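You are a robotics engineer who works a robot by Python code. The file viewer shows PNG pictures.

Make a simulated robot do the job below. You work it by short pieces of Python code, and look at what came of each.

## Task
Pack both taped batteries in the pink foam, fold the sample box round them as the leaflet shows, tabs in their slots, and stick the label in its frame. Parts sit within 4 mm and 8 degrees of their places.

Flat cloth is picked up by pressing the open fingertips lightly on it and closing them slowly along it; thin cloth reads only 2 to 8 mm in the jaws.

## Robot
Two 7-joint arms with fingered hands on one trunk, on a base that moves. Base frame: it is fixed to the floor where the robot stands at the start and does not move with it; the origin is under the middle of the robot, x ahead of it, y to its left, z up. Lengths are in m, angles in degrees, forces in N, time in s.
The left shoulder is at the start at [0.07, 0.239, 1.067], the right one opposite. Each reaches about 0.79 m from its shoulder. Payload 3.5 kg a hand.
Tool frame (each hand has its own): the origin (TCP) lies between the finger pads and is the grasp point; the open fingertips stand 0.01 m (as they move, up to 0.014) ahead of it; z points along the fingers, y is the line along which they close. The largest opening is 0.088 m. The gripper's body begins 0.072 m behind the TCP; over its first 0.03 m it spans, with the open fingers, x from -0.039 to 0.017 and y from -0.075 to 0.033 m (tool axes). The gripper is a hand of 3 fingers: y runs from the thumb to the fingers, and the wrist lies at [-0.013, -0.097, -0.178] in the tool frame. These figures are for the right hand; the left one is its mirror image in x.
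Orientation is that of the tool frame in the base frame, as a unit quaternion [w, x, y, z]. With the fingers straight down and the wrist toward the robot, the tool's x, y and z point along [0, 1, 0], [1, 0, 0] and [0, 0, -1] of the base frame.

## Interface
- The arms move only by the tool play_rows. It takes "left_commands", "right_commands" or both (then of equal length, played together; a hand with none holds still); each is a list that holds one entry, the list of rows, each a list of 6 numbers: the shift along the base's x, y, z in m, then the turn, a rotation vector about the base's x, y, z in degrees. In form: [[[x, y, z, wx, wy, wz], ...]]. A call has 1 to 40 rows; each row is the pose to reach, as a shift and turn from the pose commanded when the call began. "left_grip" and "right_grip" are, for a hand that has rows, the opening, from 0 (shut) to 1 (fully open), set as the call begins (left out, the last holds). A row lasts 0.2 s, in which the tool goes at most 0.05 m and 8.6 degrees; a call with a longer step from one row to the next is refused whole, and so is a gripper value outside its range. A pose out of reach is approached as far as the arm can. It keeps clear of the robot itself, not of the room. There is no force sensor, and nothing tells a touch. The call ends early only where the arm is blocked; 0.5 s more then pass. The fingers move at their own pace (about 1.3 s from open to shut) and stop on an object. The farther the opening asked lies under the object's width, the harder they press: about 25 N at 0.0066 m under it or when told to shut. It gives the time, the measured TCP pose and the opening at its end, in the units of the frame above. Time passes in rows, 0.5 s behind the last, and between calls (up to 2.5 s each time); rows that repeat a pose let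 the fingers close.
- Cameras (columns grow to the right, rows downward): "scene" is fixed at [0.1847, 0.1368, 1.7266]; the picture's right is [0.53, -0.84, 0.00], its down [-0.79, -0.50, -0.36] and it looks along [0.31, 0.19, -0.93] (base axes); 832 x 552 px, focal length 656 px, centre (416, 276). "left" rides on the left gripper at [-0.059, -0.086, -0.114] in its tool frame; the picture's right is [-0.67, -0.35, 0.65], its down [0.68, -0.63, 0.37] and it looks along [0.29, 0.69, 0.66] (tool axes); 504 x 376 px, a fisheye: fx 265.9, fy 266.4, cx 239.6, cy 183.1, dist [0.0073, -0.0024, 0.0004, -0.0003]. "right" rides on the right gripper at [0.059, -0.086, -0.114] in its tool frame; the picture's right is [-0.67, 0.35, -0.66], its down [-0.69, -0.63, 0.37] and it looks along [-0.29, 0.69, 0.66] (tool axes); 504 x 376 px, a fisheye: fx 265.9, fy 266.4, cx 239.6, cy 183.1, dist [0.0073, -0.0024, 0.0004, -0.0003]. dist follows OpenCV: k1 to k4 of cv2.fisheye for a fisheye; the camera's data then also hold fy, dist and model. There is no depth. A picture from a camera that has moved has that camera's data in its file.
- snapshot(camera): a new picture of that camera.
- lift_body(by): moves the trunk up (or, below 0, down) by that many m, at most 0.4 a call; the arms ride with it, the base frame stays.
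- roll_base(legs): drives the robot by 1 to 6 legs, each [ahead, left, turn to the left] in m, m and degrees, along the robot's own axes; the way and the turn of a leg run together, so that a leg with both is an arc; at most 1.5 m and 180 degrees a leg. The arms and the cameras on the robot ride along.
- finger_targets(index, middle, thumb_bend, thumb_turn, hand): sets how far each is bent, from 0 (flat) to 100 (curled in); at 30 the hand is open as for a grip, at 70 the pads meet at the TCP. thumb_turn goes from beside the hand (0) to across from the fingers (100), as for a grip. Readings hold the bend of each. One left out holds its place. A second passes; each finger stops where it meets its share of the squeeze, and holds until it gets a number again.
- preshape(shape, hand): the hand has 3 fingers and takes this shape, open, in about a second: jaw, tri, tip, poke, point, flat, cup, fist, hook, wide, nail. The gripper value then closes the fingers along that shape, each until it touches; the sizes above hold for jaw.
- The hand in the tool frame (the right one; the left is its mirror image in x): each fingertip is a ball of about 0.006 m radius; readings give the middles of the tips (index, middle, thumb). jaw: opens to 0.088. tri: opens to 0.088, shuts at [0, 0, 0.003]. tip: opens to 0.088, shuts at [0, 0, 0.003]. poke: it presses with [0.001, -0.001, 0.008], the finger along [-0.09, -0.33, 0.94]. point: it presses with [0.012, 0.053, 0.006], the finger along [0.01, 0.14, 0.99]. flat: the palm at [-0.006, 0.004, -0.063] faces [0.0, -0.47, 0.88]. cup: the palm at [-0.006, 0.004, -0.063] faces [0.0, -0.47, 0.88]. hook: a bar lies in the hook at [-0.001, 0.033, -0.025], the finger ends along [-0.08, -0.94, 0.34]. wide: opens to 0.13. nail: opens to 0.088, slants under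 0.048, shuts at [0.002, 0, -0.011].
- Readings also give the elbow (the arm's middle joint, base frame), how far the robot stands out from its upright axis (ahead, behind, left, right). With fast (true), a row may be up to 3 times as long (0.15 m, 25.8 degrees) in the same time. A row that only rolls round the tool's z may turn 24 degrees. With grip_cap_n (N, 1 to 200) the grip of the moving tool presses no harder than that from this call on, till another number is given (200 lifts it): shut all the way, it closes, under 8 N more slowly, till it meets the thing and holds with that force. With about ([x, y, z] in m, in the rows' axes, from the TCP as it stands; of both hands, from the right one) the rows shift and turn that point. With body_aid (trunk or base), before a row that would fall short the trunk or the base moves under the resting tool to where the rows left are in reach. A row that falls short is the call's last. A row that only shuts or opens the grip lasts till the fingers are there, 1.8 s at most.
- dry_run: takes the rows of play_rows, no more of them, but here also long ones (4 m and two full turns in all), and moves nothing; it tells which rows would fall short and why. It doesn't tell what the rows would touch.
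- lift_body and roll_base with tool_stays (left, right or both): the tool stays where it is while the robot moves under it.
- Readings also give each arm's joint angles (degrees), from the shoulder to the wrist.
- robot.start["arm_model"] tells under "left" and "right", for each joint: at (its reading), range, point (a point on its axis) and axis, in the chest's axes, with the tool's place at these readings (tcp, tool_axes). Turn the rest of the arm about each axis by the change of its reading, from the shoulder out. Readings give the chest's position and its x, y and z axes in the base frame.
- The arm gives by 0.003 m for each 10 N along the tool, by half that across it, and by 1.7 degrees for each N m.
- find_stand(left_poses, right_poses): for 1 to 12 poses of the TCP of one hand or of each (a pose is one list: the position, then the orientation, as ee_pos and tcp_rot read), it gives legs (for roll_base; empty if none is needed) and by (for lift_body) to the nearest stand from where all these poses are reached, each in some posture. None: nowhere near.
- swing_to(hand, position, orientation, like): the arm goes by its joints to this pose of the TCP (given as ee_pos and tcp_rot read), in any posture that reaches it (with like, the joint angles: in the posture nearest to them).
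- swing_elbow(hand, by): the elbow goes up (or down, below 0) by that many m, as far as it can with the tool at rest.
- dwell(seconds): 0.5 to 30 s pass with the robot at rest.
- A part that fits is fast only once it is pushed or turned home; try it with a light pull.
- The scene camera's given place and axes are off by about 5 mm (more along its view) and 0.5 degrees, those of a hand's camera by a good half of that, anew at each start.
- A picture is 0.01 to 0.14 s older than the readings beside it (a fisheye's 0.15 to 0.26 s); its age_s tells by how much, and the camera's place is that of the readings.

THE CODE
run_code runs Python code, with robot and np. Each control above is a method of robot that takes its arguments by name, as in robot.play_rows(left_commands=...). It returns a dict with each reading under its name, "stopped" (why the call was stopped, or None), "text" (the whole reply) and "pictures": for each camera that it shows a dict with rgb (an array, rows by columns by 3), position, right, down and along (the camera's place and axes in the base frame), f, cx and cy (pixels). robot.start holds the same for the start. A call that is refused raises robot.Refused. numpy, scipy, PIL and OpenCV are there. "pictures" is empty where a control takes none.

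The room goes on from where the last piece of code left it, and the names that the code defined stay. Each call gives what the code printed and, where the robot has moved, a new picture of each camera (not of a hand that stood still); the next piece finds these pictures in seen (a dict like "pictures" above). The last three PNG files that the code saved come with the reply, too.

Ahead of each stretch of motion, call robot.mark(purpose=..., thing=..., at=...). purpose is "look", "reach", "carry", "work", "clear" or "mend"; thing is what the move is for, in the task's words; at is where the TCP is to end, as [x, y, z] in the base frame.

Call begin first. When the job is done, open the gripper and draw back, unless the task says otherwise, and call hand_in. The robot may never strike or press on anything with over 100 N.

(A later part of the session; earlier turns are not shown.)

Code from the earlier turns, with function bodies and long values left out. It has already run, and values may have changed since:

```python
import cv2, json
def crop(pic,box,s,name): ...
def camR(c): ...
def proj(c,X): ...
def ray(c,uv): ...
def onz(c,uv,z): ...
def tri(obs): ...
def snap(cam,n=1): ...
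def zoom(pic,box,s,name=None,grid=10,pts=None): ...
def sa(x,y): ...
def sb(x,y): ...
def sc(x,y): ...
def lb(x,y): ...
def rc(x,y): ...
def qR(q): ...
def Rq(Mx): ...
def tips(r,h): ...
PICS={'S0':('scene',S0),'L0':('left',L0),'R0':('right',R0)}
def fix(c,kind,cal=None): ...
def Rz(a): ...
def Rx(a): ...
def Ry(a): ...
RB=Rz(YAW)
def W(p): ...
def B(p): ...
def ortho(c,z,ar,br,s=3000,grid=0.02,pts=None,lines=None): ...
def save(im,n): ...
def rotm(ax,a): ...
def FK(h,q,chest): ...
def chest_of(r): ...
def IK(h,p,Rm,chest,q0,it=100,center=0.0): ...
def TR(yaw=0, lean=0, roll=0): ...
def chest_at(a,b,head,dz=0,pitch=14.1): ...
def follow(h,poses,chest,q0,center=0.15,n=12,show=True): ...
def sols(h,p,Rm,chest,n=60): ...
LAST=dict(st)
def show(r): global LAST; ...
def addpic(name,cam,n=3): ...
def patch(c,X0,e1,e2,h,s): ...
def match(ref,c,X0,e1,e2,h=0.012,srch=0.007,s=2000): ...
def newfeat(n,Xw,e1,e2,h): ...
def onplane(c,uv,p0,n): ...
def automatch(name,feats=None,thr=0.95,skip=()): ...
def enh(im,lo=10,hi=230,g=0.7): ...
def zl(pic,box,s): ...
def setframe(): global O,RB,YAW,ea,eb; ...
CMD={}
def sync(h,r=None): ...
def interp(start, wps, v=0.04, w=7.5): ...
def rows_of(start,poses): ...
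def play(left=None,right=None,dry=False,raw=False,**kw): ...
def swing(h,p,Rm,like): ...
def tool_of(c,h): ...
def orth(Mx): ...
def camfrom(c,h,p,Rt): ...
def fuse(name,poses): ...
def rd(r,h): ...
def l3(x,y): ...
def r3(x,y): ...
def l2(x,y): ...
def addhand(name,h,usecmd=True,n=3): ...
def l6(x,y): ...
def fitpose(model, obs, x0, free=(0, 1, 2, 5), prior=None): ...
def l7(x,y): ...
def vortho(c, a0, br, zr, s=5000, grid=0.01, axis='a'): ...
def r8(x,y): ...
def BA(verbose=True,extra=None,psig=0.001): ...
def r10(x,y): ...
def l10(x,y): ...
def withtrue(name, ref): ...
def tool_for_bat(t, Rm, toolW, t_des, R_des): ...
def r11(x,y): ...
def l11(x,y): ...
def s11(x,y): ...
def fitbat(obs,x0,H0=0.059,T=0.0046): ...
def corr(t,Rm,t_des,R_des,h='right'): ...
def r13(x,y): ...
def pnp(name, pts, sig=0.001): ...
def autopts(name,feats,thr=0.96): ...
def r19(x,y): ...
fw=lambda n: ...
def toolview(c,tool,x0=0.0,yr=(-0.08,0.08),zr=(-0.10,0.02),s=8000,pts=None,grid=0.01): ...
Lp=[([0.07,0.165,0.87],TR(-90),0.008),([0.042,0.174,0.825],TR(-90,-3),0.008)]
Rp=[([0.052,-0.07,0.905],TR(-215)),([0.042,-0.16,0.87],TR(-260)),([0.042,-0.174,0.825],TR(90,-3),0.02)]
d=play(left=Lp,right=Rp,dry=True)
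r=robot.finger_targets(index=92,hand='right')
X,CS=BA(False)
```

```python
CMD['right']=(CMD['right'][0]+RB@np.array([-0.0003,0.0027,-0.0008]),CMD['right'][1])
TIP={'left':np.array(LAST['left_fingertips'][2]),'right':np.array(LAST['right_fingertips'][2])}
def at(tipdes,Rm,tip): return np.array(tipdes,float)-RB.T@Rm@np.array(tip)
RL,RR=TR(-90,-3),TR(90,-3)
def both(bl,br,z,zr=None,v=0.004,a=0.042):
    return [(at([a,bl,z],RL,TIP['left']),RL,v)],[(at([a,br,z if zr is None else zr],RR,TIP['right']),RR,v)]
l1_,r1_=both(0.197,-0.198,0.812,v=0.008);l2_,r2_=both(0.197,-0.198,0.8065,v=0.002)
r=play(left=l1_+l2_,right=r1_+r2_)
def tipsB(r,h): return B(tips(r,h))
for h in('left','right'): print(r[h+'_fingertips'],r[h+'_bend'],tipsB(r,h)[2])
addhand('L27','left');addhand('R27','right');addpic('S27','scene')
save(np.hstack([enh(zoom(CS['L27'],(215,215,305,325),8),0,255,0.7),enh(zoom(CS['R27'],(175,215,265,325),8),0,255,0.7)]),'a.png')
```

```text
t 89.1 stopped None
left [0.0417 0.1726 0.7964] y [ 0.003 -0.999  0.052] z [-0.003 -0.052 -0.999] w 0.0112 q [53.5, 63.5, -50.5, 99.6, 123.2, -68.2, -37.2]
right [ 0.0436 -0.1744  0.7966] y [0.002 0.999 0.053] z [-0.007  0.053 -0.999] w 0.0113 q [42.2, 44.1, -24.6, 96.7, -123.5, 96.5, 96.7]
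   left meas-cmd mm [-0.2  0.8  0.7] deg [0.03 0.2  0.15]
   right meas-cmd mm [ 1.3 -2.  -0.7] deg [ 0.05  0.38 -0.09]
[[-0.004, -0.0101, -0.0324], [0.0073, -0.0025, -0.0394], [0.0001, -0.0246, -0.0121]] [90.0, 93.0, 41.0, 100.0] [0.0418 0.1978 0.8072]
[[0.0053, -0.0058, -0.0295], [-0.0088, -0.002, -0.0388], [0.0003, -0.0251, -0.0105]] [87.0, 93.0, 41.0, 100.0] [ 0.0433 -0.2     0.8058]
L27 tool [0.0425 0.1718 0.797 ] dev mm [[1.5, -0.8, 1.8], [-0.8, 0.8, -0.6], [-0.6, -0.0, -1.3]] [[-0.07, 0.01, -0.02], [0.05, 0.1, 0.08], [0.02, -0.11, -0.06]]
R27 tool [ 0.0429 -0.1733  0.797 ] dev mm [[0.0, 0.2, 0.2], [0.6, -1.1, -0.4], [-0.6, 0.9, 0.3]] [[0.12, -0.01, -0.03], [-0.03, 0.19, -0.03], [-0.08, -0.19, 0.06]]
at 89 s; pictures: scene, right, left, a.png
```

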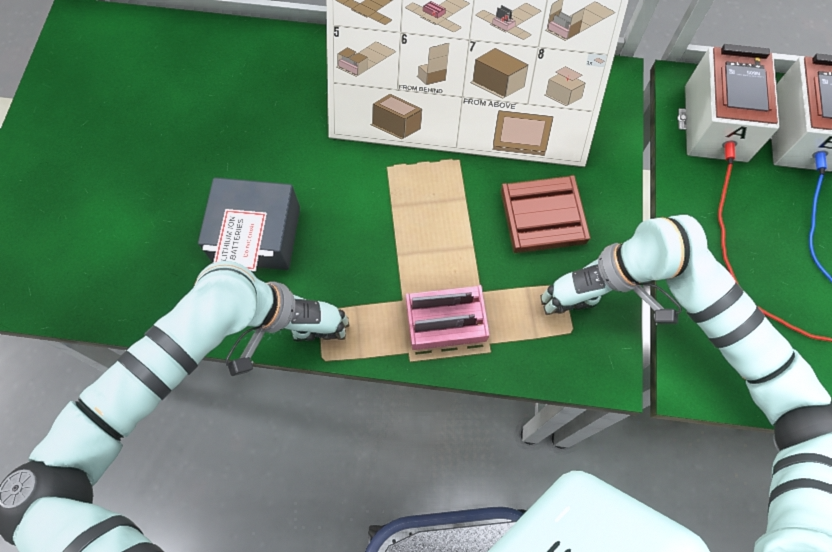

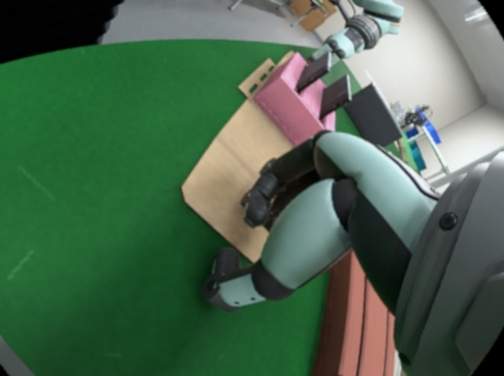

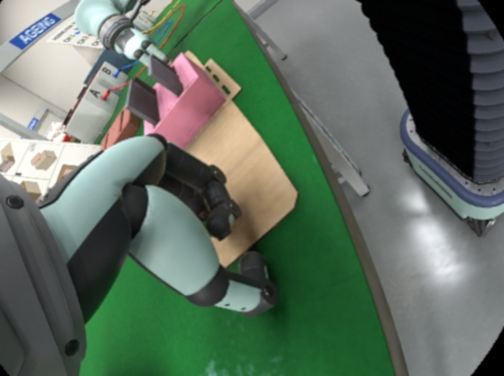

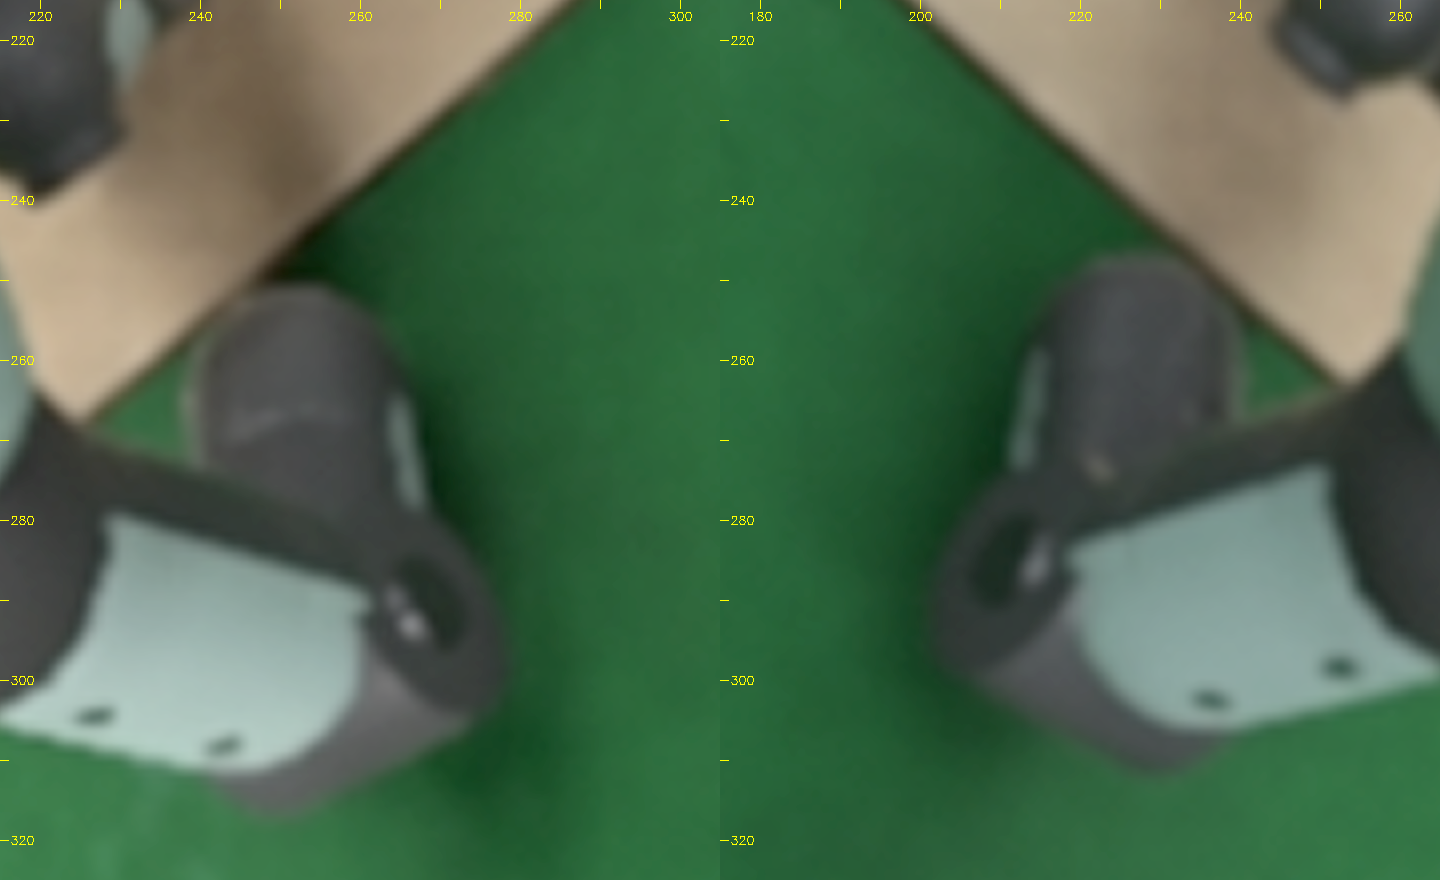

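```python
def flow(n0,n1,box):
    x0,y0,x1,y1=box
    g=lambda n: cv2.resize(CS[n]['rgb'][...,2].astype(np.float32),None,fx=4,fy=4,interpolation=cv2.INTER_CUBIC)
    A,Bq=g(n0),g(n1);T=A[4*y0:4*y1,4*x0:4*x1];I=Bq[4*y0-32:4*y1+32,4*x0-32:4*x1+32]
    Cc=cv2.matchTemplate(I,T,cv2.TM_CCOEFF_NORMED);i,j=np.unravel_index(Cc.argmax(),Cc.shape);return ((j-32)/4,(i-32)/4,round(float(Cc.max()),3))
print('L',flow('L26','L27',(232,283,268,308)),flow('L26','L27',(254,262,270,282)),flow('L26','L27',(100,180,140,230)))
print('R',flow('R26','R27',(210,276,250,303)),flow('R26','R27',(209,256,224,276)),flow('R26','R27',(340,180,380,230)))
for n,fe in(('L27',['lipL','wLf']),('R27',['lipR','wRf'])):
    c0=CS[n];pts=autopts(n,fe);pnp(n,pts);print(len(pts))
save(np.vstack([np.hstack([enh(zoom(CS['L%d'%k],(215,235,295,320),7),0,255,0.6),enh(zoom(CS['R%d'%k],(185,235,265,320),7),0,255,0.6)]) for k in(26,27)]),'a.png')
```

```text
L (np.float64(0.0), np.float64(0.0), 0.998) (np.float64(-0.5), np.float64(0.0), 0.371) (np.float64(0.0), np.float64(0.0), 0.999)
R (np.float64(-0.25), np.float64(0.0), 0.997) (np.float64(-8.0), np.float64(-8.0), 0.179) (np.float64(0.25), np.float64(0.25), 0.999)
L27 pnp shift [-0.3  0.3  0.1] res [-0.1 -0.1  0.1  0.1]
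2
R27 pnp shift [-0.   0.1  0.8] res [-0.  -0.3  0.1  0.1]
2
at 89 s; pictures: a.png
```

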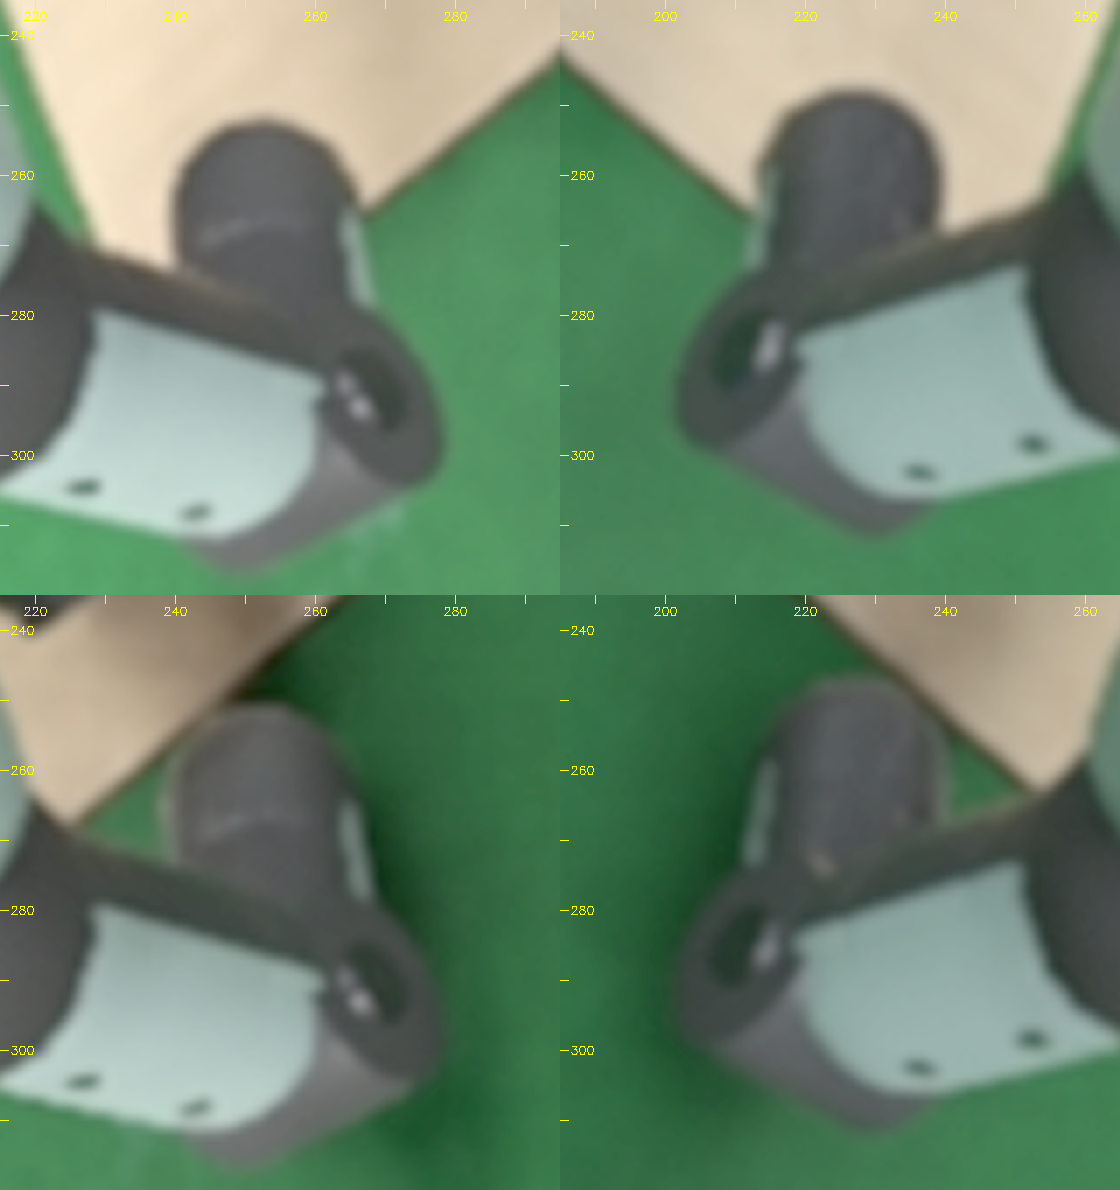

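```python
robot.mark(purpose='work',thing='side walls of the sample box',at=W([0.042,0.06,0.9]).tolist())
l1_,r1_=both(0.195,-0.196,0.8053,v=0.002);l2_,r2_=both(0.1892,-0.1897,0.8053,v=0.0015)
r=play(left=l1_+l2_,right=r1_+r2_)
for h in('left','right'): print(r[h+'_fingertips'],r[h+'_bend'],tipsB(r,h)[2])
def look(k,scene=True):
    addhand('L%s'%k,'left');addhand('R%s'%k,'right')
    if scene: addpic('S%s'%k,'scene')
look(28)
for n,fe in(('L28',['lipL']),('R28',['lipR'])):
    pts=autopts(n,fe)
    if pts: pnp(n,pts)
save(np.vstack([np.hstack([enh(zoom(CS['L%d'%k],(215,190,320,320),5),0,255,0.6),enh(zoom(CS['R%d'%k],(160,190,265,320),5),0,255,0.6)]) for k in(27,28)]),'a.png')
save(np.vstack([ortho(CS[n],0.804,(-0.02,0.10),(-0.22,0.22),3200,grid=0.01) for n in('S27','S28')]),'b.png')
```

```text
t 90.9 stopped None
left [0.0425 0.1648 0.7955] y [-0.002 -0.999  0.05 ] z [-0.003 -0.05  -0.999] w 0.0129 q [54.1, 62.7, -51.0, 99.8, 122.1, -67.9, -36.2]
right [ 0.0424 -0.1649  0.7969] y [0.001 0.999 0.051] z [-0.007  0.051 -0.999] w 0.013 q [42.7, 43.2, -25.3, 96.6, -124.2, 96.2, 97.7]
   left meas-cmd mm [0.6 0.8 1. ] deg [ 0.14  0.16 -0.1 ]
   right meas-cmd mm [ 0.1 -0.9  0.8] deg [-0.05  0.42 -0.05]
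[[-0.004, -0.0118, -0.0355], [0.0073, -0.0025, -0.0394], [0.0001, -0.0246, -0.0121]] [92.0, 93.0, 40.0, 100.0] [0.0426 0.1899 0.8064]
[[0.0036, -0.0118, -0.0361], [-0.0088, -0.002, -0.0388], [0.0016, -0.0256, -0.0118]] [92.0, 93.0, 40.0, 100.0] [ 0.0408 -0.1911  0.8074]
L28 tool [0.0424 0.1646 0.796 ] dev mm [[0.4, 0.4, 1.9], [0.1, 0.2, -0.5], [-0.5, -0.6, -1.5]] [[-0.05, -0.02, 0.02], [0.09, 0.09, -0.06], [-0.05, -0.07, 0.04]]
R28 tool [ 0.0426 -0.1647  0.7966] dev mm [[0.5, -0.3, 0.2], [-0.2, -0.3, 0.3], [-0.3, 0.6, -0.5]] [[0.09, -0.04, -0.05], [-0.07, 0.23, 0.0], [-0.02, -0.19, 0.05]]
L28 pnp shift [-0.2 -0.1  0.3] res [-0.  -0.1]
R28 pnp shift [-0.1  0.   0. ] res [-0. -0.]
at 91 s; pictures: scene, right, left, a.png, b.png
```

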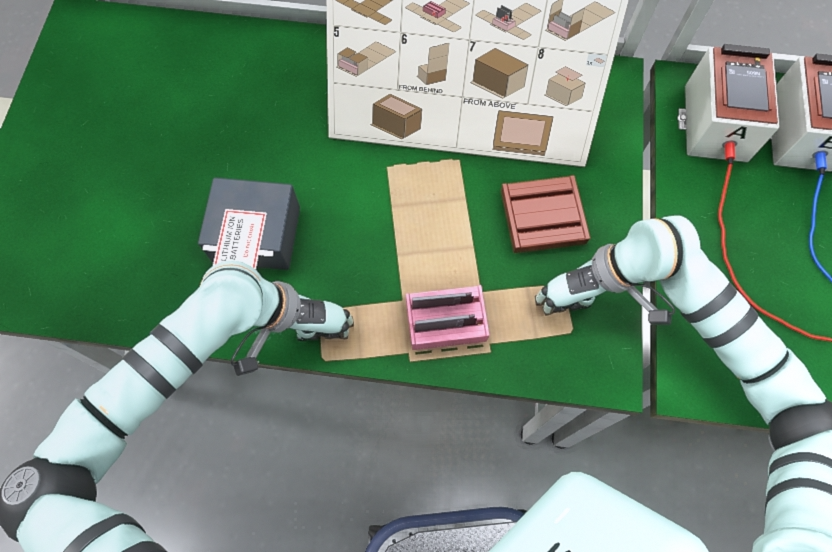

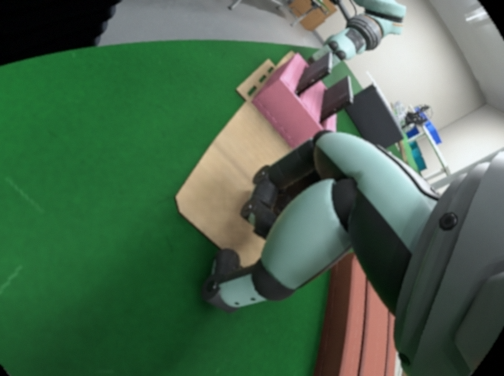

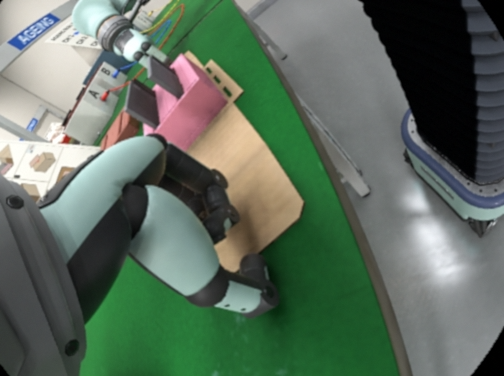

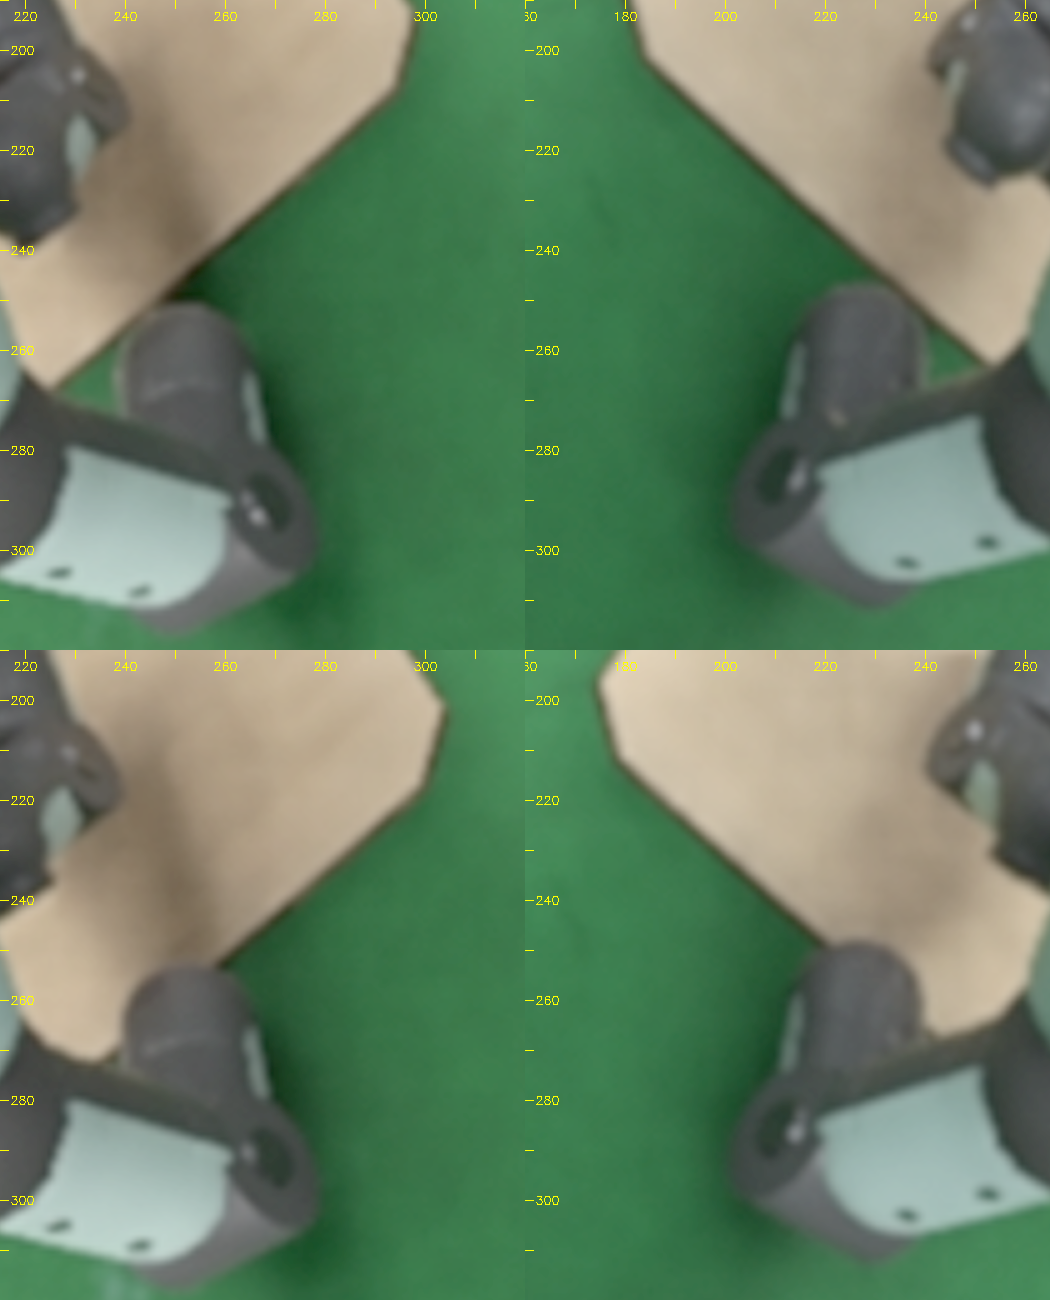

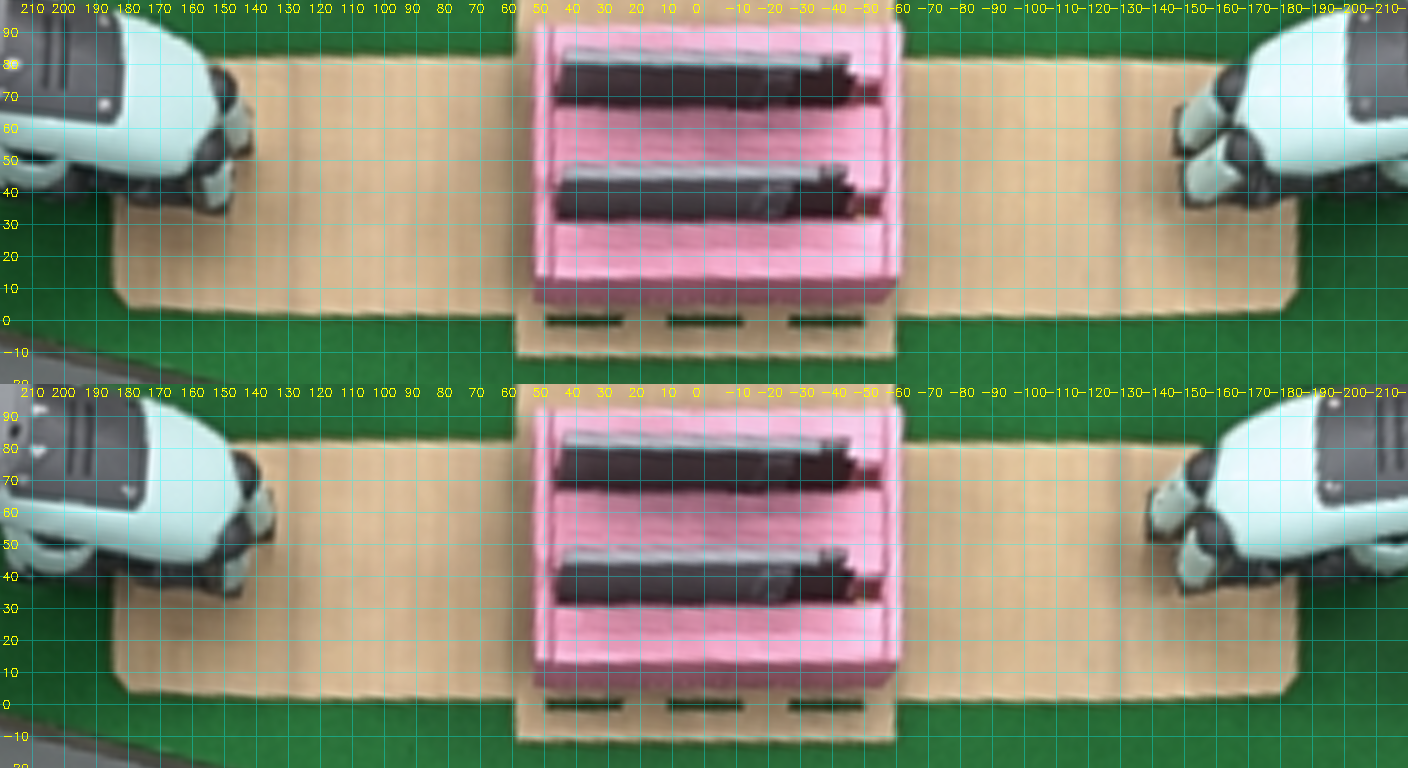

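```python
l2_,r2_=both(0.1867,-0.1872,0.8053,v=0.001)
r=play(left=l2_,right=r2_)
for h in('left','right'): print(r[h+'_fingertips'],r[h+'_bend'],tipsB(r,h)[2])
look(29)
for n,fe in(('L29',['lipL']),('R29',['lipR'])):
    pts=autopts(n,fe)
    if pts: pnp(n,pts)
save(np.vstack([np.hstack([enh(zoom(CS['L%d'%k],(215,190,320,320),5),0,255,0.6),enh(zoom(CS['R%d'%k],(160,190,265,320),5),0,255,0.6)]) for k in(28,29)]),'a.png')
save(np.vstack([ortho(CS[n],0.804,(-0.02,0.10),(-0.22,0.22),3200,grid=0.01) for n in('S28','S29')]),'b.png')
save(np.vstack([np.hstack([ortho(CS['L%d'%k],0.804,(-0.01,0.06),(0.12,0.22),7000,grid=0.01),ortho(CS['R%d'%k],0.804,(-0.01,0.06),(-0.22,-0.12),7000,grid=0.01)]) for k in(28,29)]),'c.png')
```

```text
t 91.7 stopped None
left [0.0415 0.1631 0.7957] y [ 0.001 -0.999  0.052] z [-0.003 -0.052 -0.999] w 0.0135 q [54.4, 62.4, -51.2, 99.8, 121.8, -67.8, -35.6]
right [ 0.0427 -0.1629  0.7974] y [0.002 0.999 0.053] z [-0.005  0.053 -0.999] w 0.0135 q [42.8, 43.0, -25.4, 96.7, -124.4, 96.1, 98.0]
   left meas-cmd mm [-0.4  1.6  1.2] deg [0.03 0.2  0.04]
   right meas-cmd mm [ 0.4 -1.3  1.3] deg [ 0.01  0.27 -0.09]
[[-0.004, -0.0118, -0.0355], [0.0073, -0.0025, -0.0394], [-0.001, -0.0259, -0.0115]] [92.0, 93.0, 40.0, 100.0] [0.0405 0.1896 0.8058]
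[[0.0036, -0.0118, -0.0361], [-0.0088, -0.002, -0.0388], [0.0, -0.027, -0.0108]] [92.0, 93.0, 40.0, 100.0] [ 0.0427 -0.1904  0.8068]
L29 tool [0.0423 0.162  0.7961] dev mm [[1.2, -0.5, 1.9], [-0.8, 1.1, -0.4], [-0.4, -0.5, -1.6]] [[0.01, -0.04, -0.0], [0.01, 0.12, 0.02], [-0.02, -0.08, -0.02]]
R29 tool [ 0.0427 -0.1623  0.797 ] dev mm [[0.4, -0.2, 0.4], [0.0, -0.6, 0.4], [-0.4, 0.7, -0.8]] [[0.04, 0.04, -0.02], [-0.01, 0.12, -0.04], [-0.03, -0.15, 0.06]]
L29 pnp shift [-0.7 -0.1  0.2] res [ 0.1 -0.1]
R29 pnp shift [ 0.3 -0.1 -0.2] res [0.  0.1]
at 92 s; pictures: scene, a.png, b.png, c.png
```

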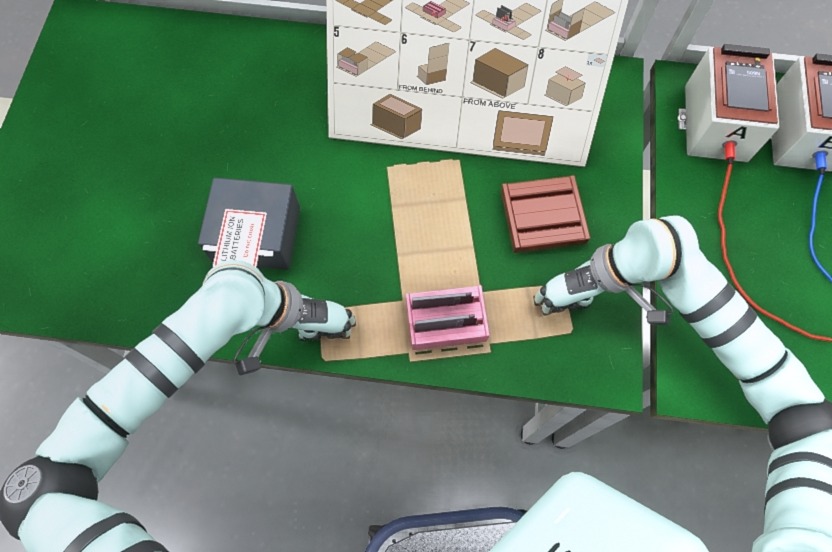

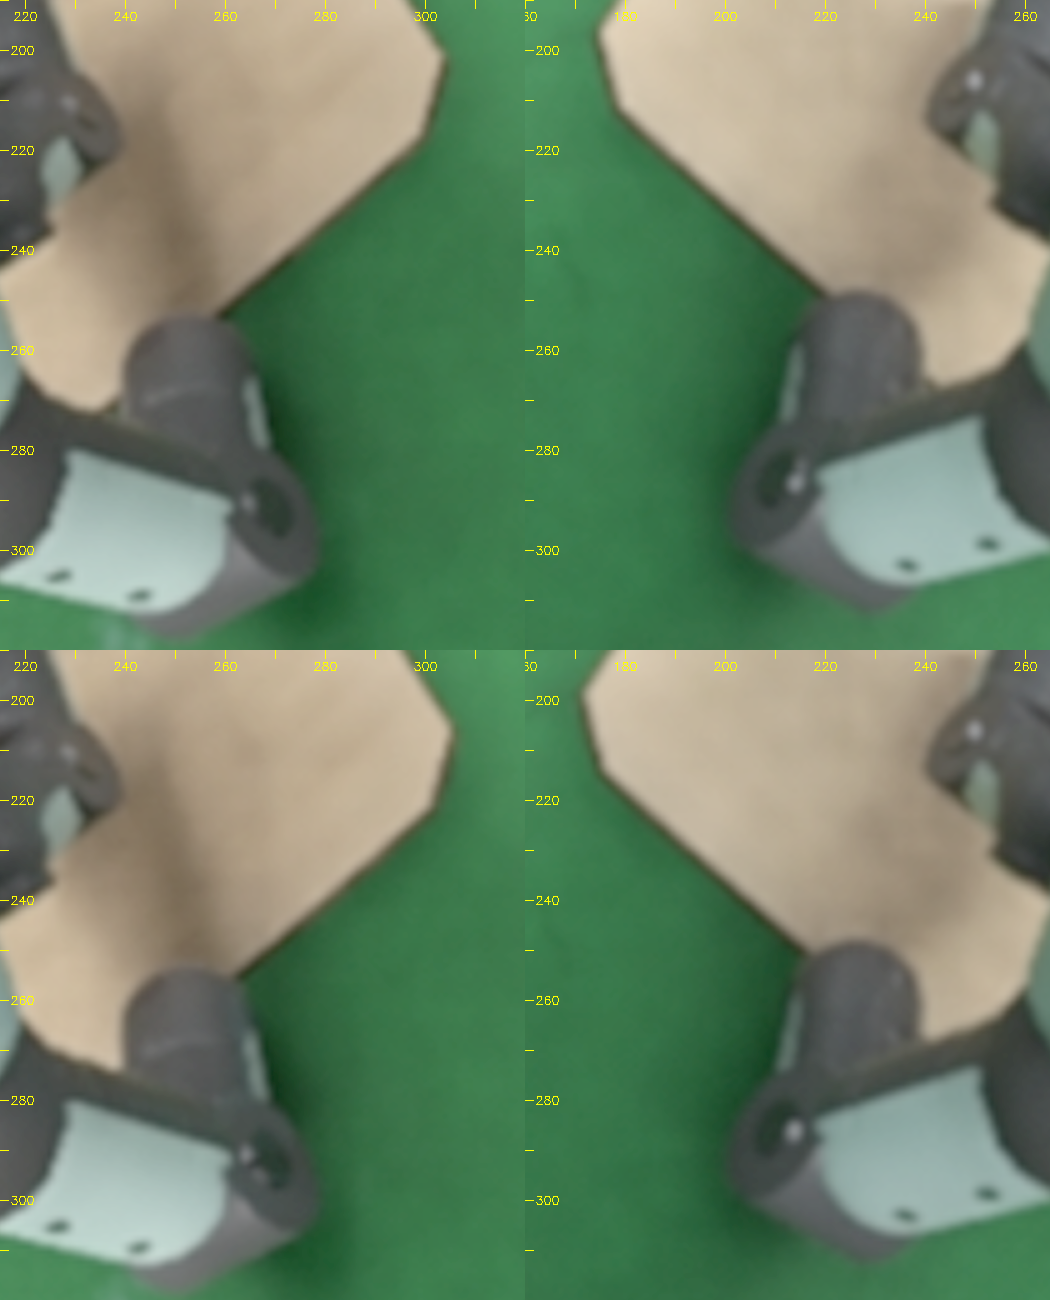

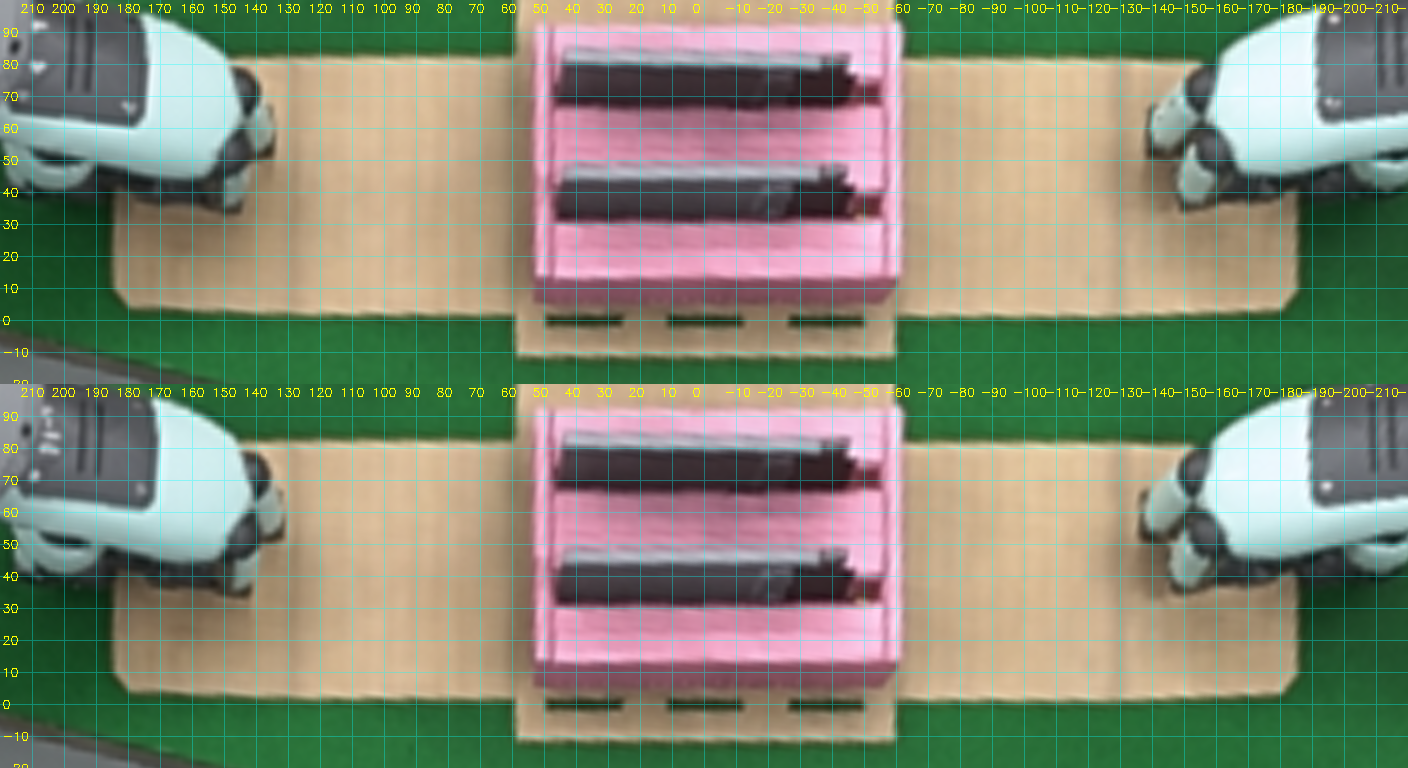

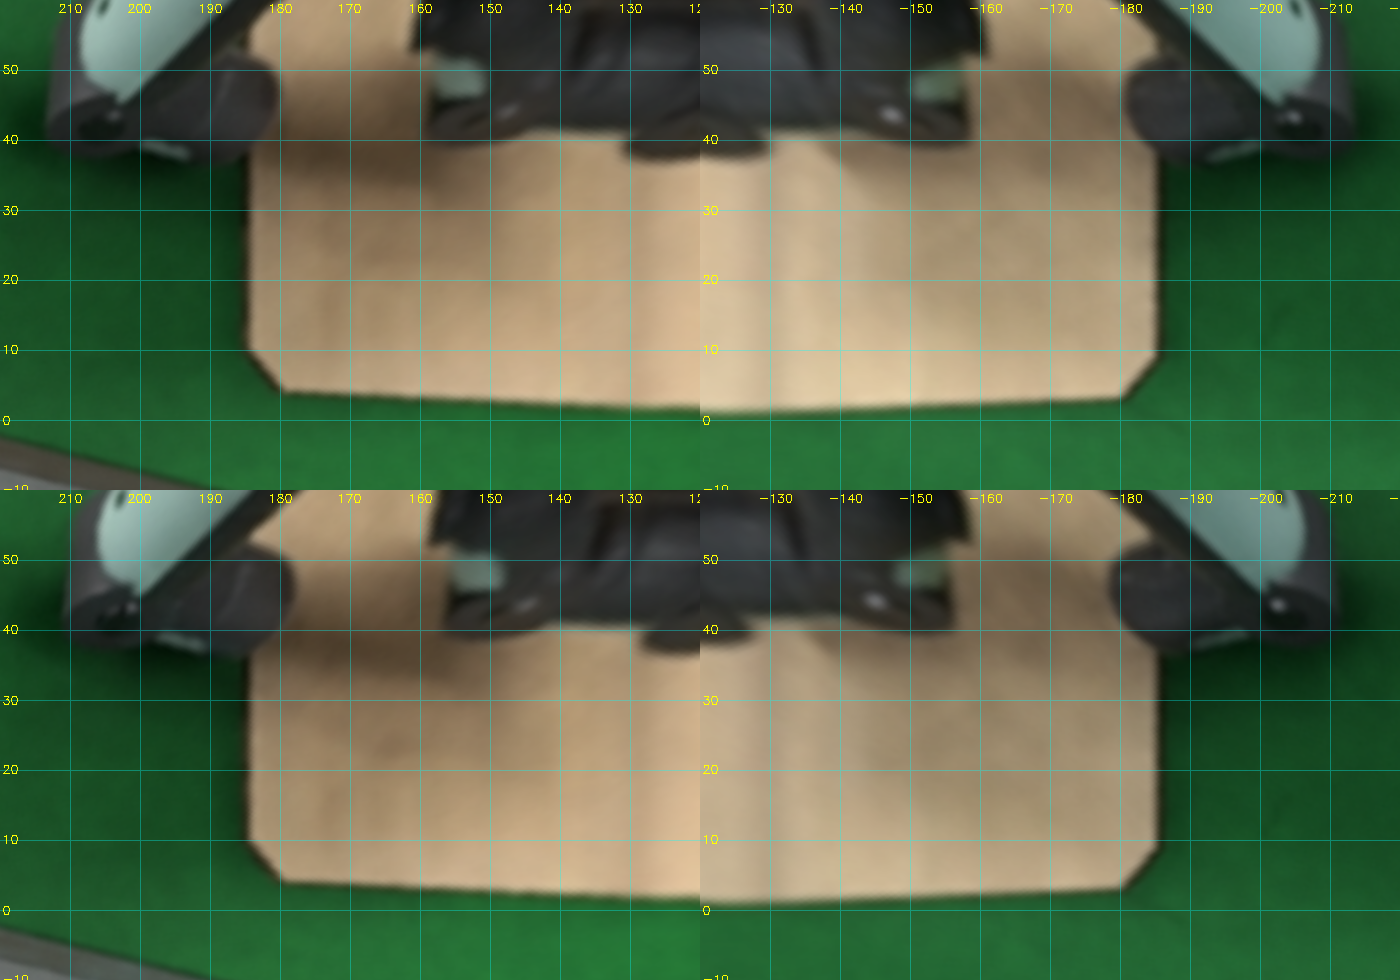

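```python
l2_,r2_=both(0.1842,-0.1847,0.8053,v=0.001)
r=play(left=l2_,right=r2_)
for h in('left','right'): print(r[h+'_fingertips'],r[h+'_bend'],tipsB(r,h)[2])
look(30)
for n,fe in(('L30',['lipL']),('R30',['lipR'])):
    pts=autopts(n,fe)
    if pts: pnp(n,pts)
print('L',flow('L26','L29',(232,283,268,308)),flow('L26','L30',(232,283,268,308)));print('R',flow('R26','R29',(210,276,250,303)),flow('R26','R30',(210,276,250,303)))
save(np.vstack([np.hstack([enh(zoom(CS['L%d'%k],(215,190,320,320),5),0,255,0.6),enh(zoom(CS['R%d'%k],(160,190,265,320),5),0,255,0.6)]) for k in(29,30)]),'a.png')
save(np.vstack([np.hstack([ortho(CS['L%d'%k],0.804,(-0.01,0.06),(0.12,0.22),7000,grid=0.01),ortho(CS['R%d'%k],0.804,(-0.01,0.06),(-0.22,-0.12),7000,grid=0.01)]) for k in(29,30)]),'c.png')
```

```text
t 92.7 stopped None
left [0.0409 0.1613 0.7967] y [ 0.001 -0.999  0.049] z [-0.    -0.049 -0.999] w 0.0142 q [54.5, 62.3, -51.2, 100.0, 121.5, -67.7, -35.4]
right [ 0.0422 -0.1613  0.7969] y [0.002 0.999 0.049] z [-0.002  0.049 -0.999] w 0.0141 q [42.9, 42.9, -25.6, 96.9, -124.6, 96.0, 98.4]
   left meas-cmd mm [-1.   2.3  2.2] deg [0.21 0.02 0.05]
   right meas-cmd mm [-0.1 -2.2  0.8] deg [-0.17  0.09 -0.1 ]
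[[-0.004, -0.0118, -0.0355], [0.0073, -0.0025, -0.0394], [0.0003, -0.0266, -0.0114]] [92.0, 93.0, 39.0, 100.0] [0.0412 0.1884 0.8068]
[[0.0036, -0.0118, -0.0361], [-0.0088, -0.002, -0.0388], [0.0007, -0.0272, -0.011]] [92.0, 93.0, 39.0, 100.0] [ 0.0415 -0.189   0.8065]
L30 tool [0.0419 0.1602 0.7966] dev mm [[1.0, 0.1, 1.9], [-1.0, 1.1, 0.1], [0.0, -1.2, -2.0]] [[-0.04, 0.02, -0.0], [0.13, -0.0, 0.02], [-0.08, -0.02, -0.02]]
R30 tool [ 0.0425 -0.1606  0.7969] dev mm [[0.6, -0.8, 0.8], [-0.3, -0.7, -0.0], [-0.2, 1.5, -0.8]] [[0.1, 0.05, -0.05], [-0.13, 0.02, -0.02], [0.04, -0.07, 0.07]]
L30 pnp shift [ 0.1 -0.2  0.4] res [-0.1 -0.1]
R30 pnp shift [0.3 0.1 0.2] res [0.1 0. ]
L (np.float64(0.0), np.float64(1.25), 0.995) (np.float64(0.75), np.float64(2.5), 0.989)
R (np.float64(-0.75), np.float64(0.5), 0.995) (np.float64(-0.75), np.float64(2.25), 0.992)
at 93 s; pictures: scene, a.png, c.png
```

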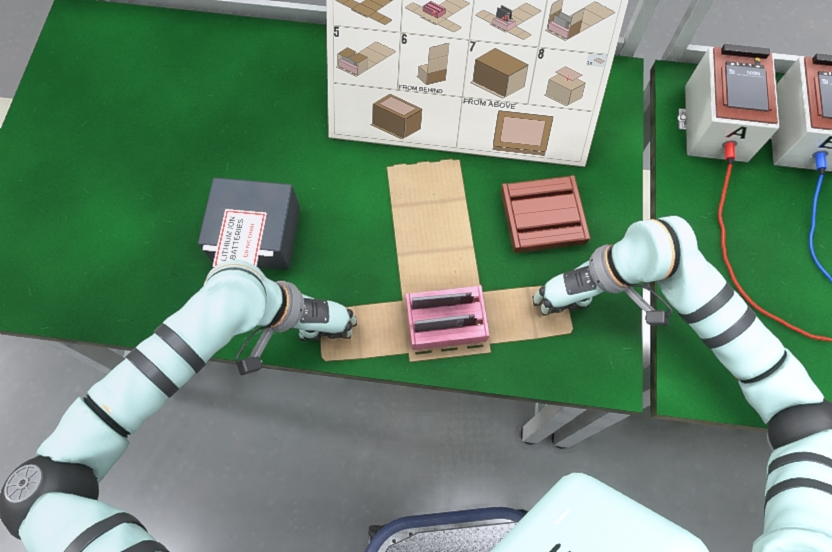

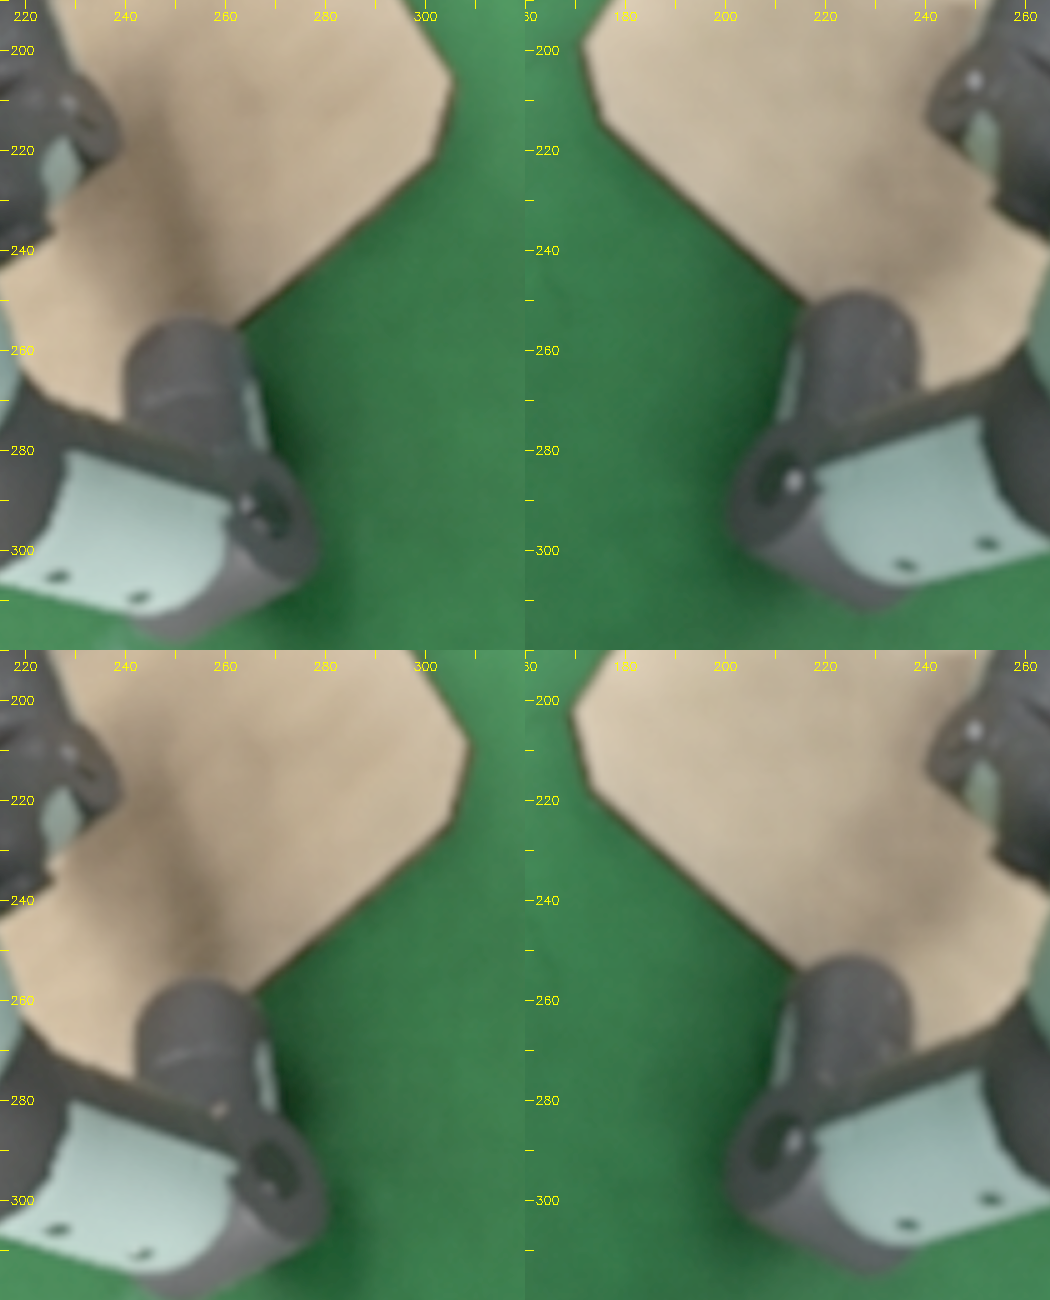

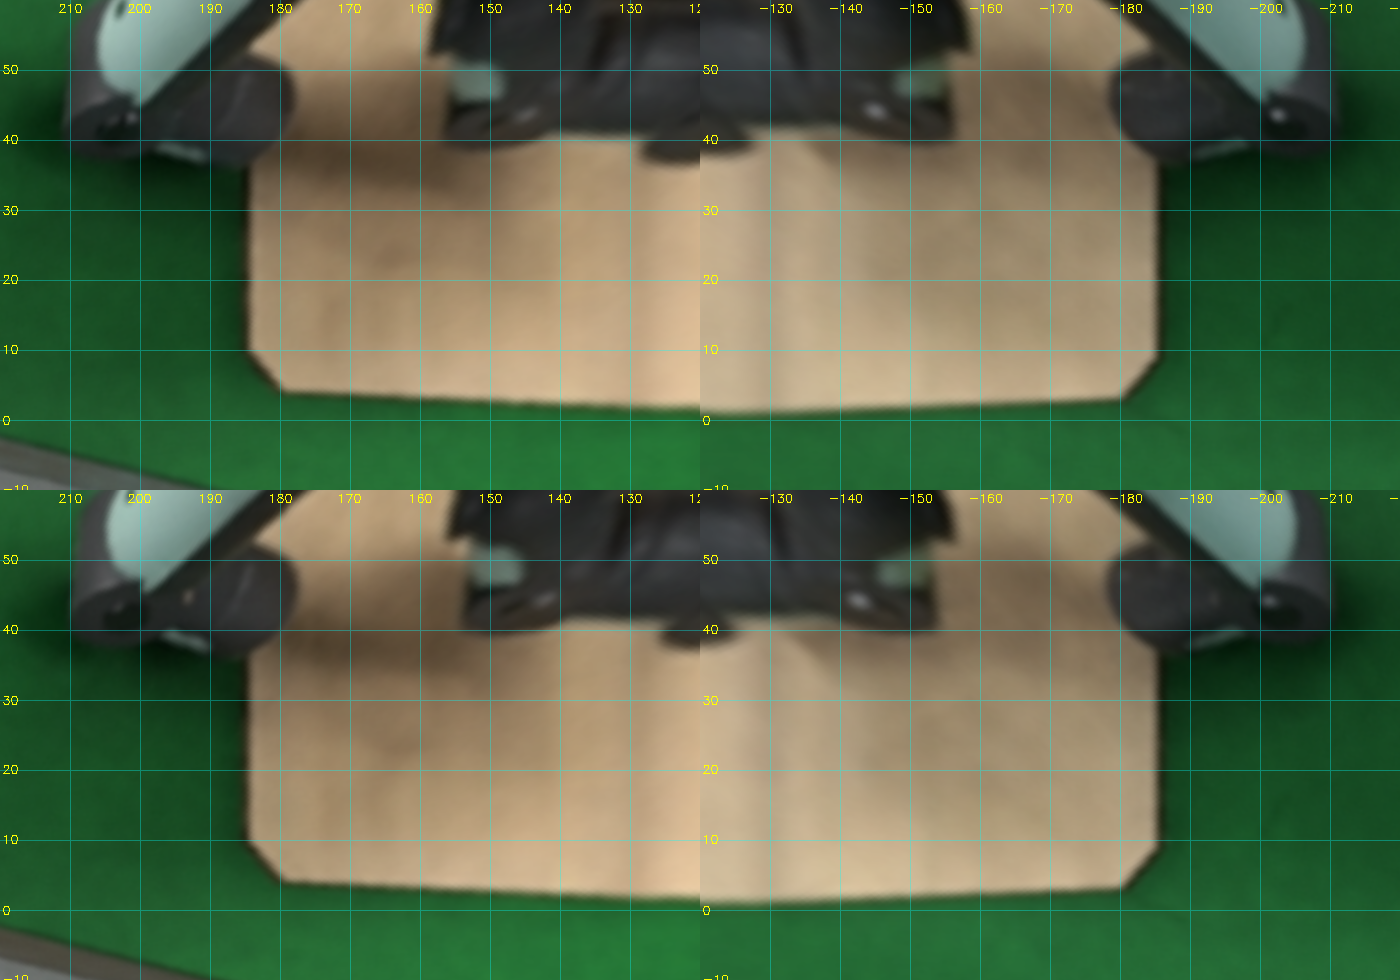

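```python
def arcwp(h,sq=0.0003,dz=0.0073):
    rr=np.sqrt(0.126**2-h**2)+0.0585-sq
    return both(rr-0.0003,-rr-0.0005,0.80+dz+h,v=0.05)
Lw,Rw=[],[]
for h in(-0.001,0.0005,0.002,0.004,0.0065,0.009,0.012):
    l,rr=arcwp(h);Lw+=l;Rw+=rr
r=play(left=Lw,right=Rw)
for h in('left','right'): print(r[h+'_fingertips'],r[h+'_bend'],tipsB(r,h)[2])
look(31)
save(np.vstack([np.hstack([enh(zoom(CS['L%d'%k],(215,170,330,320),4.5),0,255,0.6),enh(zoom(CS['R%d'%k],(150,170,265,320),4.5),0,255,0.6)]) for k in(30,31)]),'a.png')
save(np.vstack([ortho(CS[n],0.804,(-0.02,0.10),(-0.22,0.22),3200,grid=0.01) for n in('S30','S31')]),'b.png')
```

```text
t 94.4 stopped None
left [0.0417 0.1584 0.8083] y [ 0.003 -0.999  0.052] z [-0.003 -0.052 -0.999] w 0.0157 q [55.4, 63.2, -50.9, 101.3, 122.4, -68.3, -33.8]
right [ 0.0426 -0.1604  0.8083] y [0.001 0.998 0.055] z [-0.006  0.055 -0.998] w 0.015 q [43.9, 43.4, -25.2, 97.9, -124.2, 96.9, 99.5]
   left meas-cmd mm [-0.2  0.3 -0.2] deg [0.03 0.2  0.15]
   right meas-cmd mm [ 0.3 -1.9 -1.8] deg [ 0.16  0.34 -0.05]
[[-0.004, -0.0118, -0.0355], [0.0073, -0.0025, -0.0394], [-0.0012, -0.0286, -0.0099]] [92.0, 93.0, 38.0, 100.0] [0.0405 0.1875 0.8167]
[[0.0036, -0.0118, -0.0361], [-0.0088, -0.002, -0.0388], [0.0013, -0.0282, -0.0102]] [92.0, 93.0, 38.0, 100.0] [ 0.0413 -0.1891  0.8169]
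L31 tool [0.0422 0.1587 0.8094] dev mm [[0.8, 0.8, 2.0], [-0.5, -0.3, -1.1], [-0.3, -0.6, -0.9]] [[-0.1, -0.04, -0.04], [0.07, 0.12, 0.09], [0.03, -0.08, -0.06]]
R31 tool [ 0.0429 -0.1596  0.8094] dev mm [[0.8, -0.4, 0.4], [-0.3, -0.7, -1.1], [-0.6, 1.1, 0.7]] [[0.08, 0.03, -0.03], [0.04, 0.16, -0.01], [-0.12, -0.18, 0.04]]
at 94 s; pictures: scene, right, left, a.png, b.png
```

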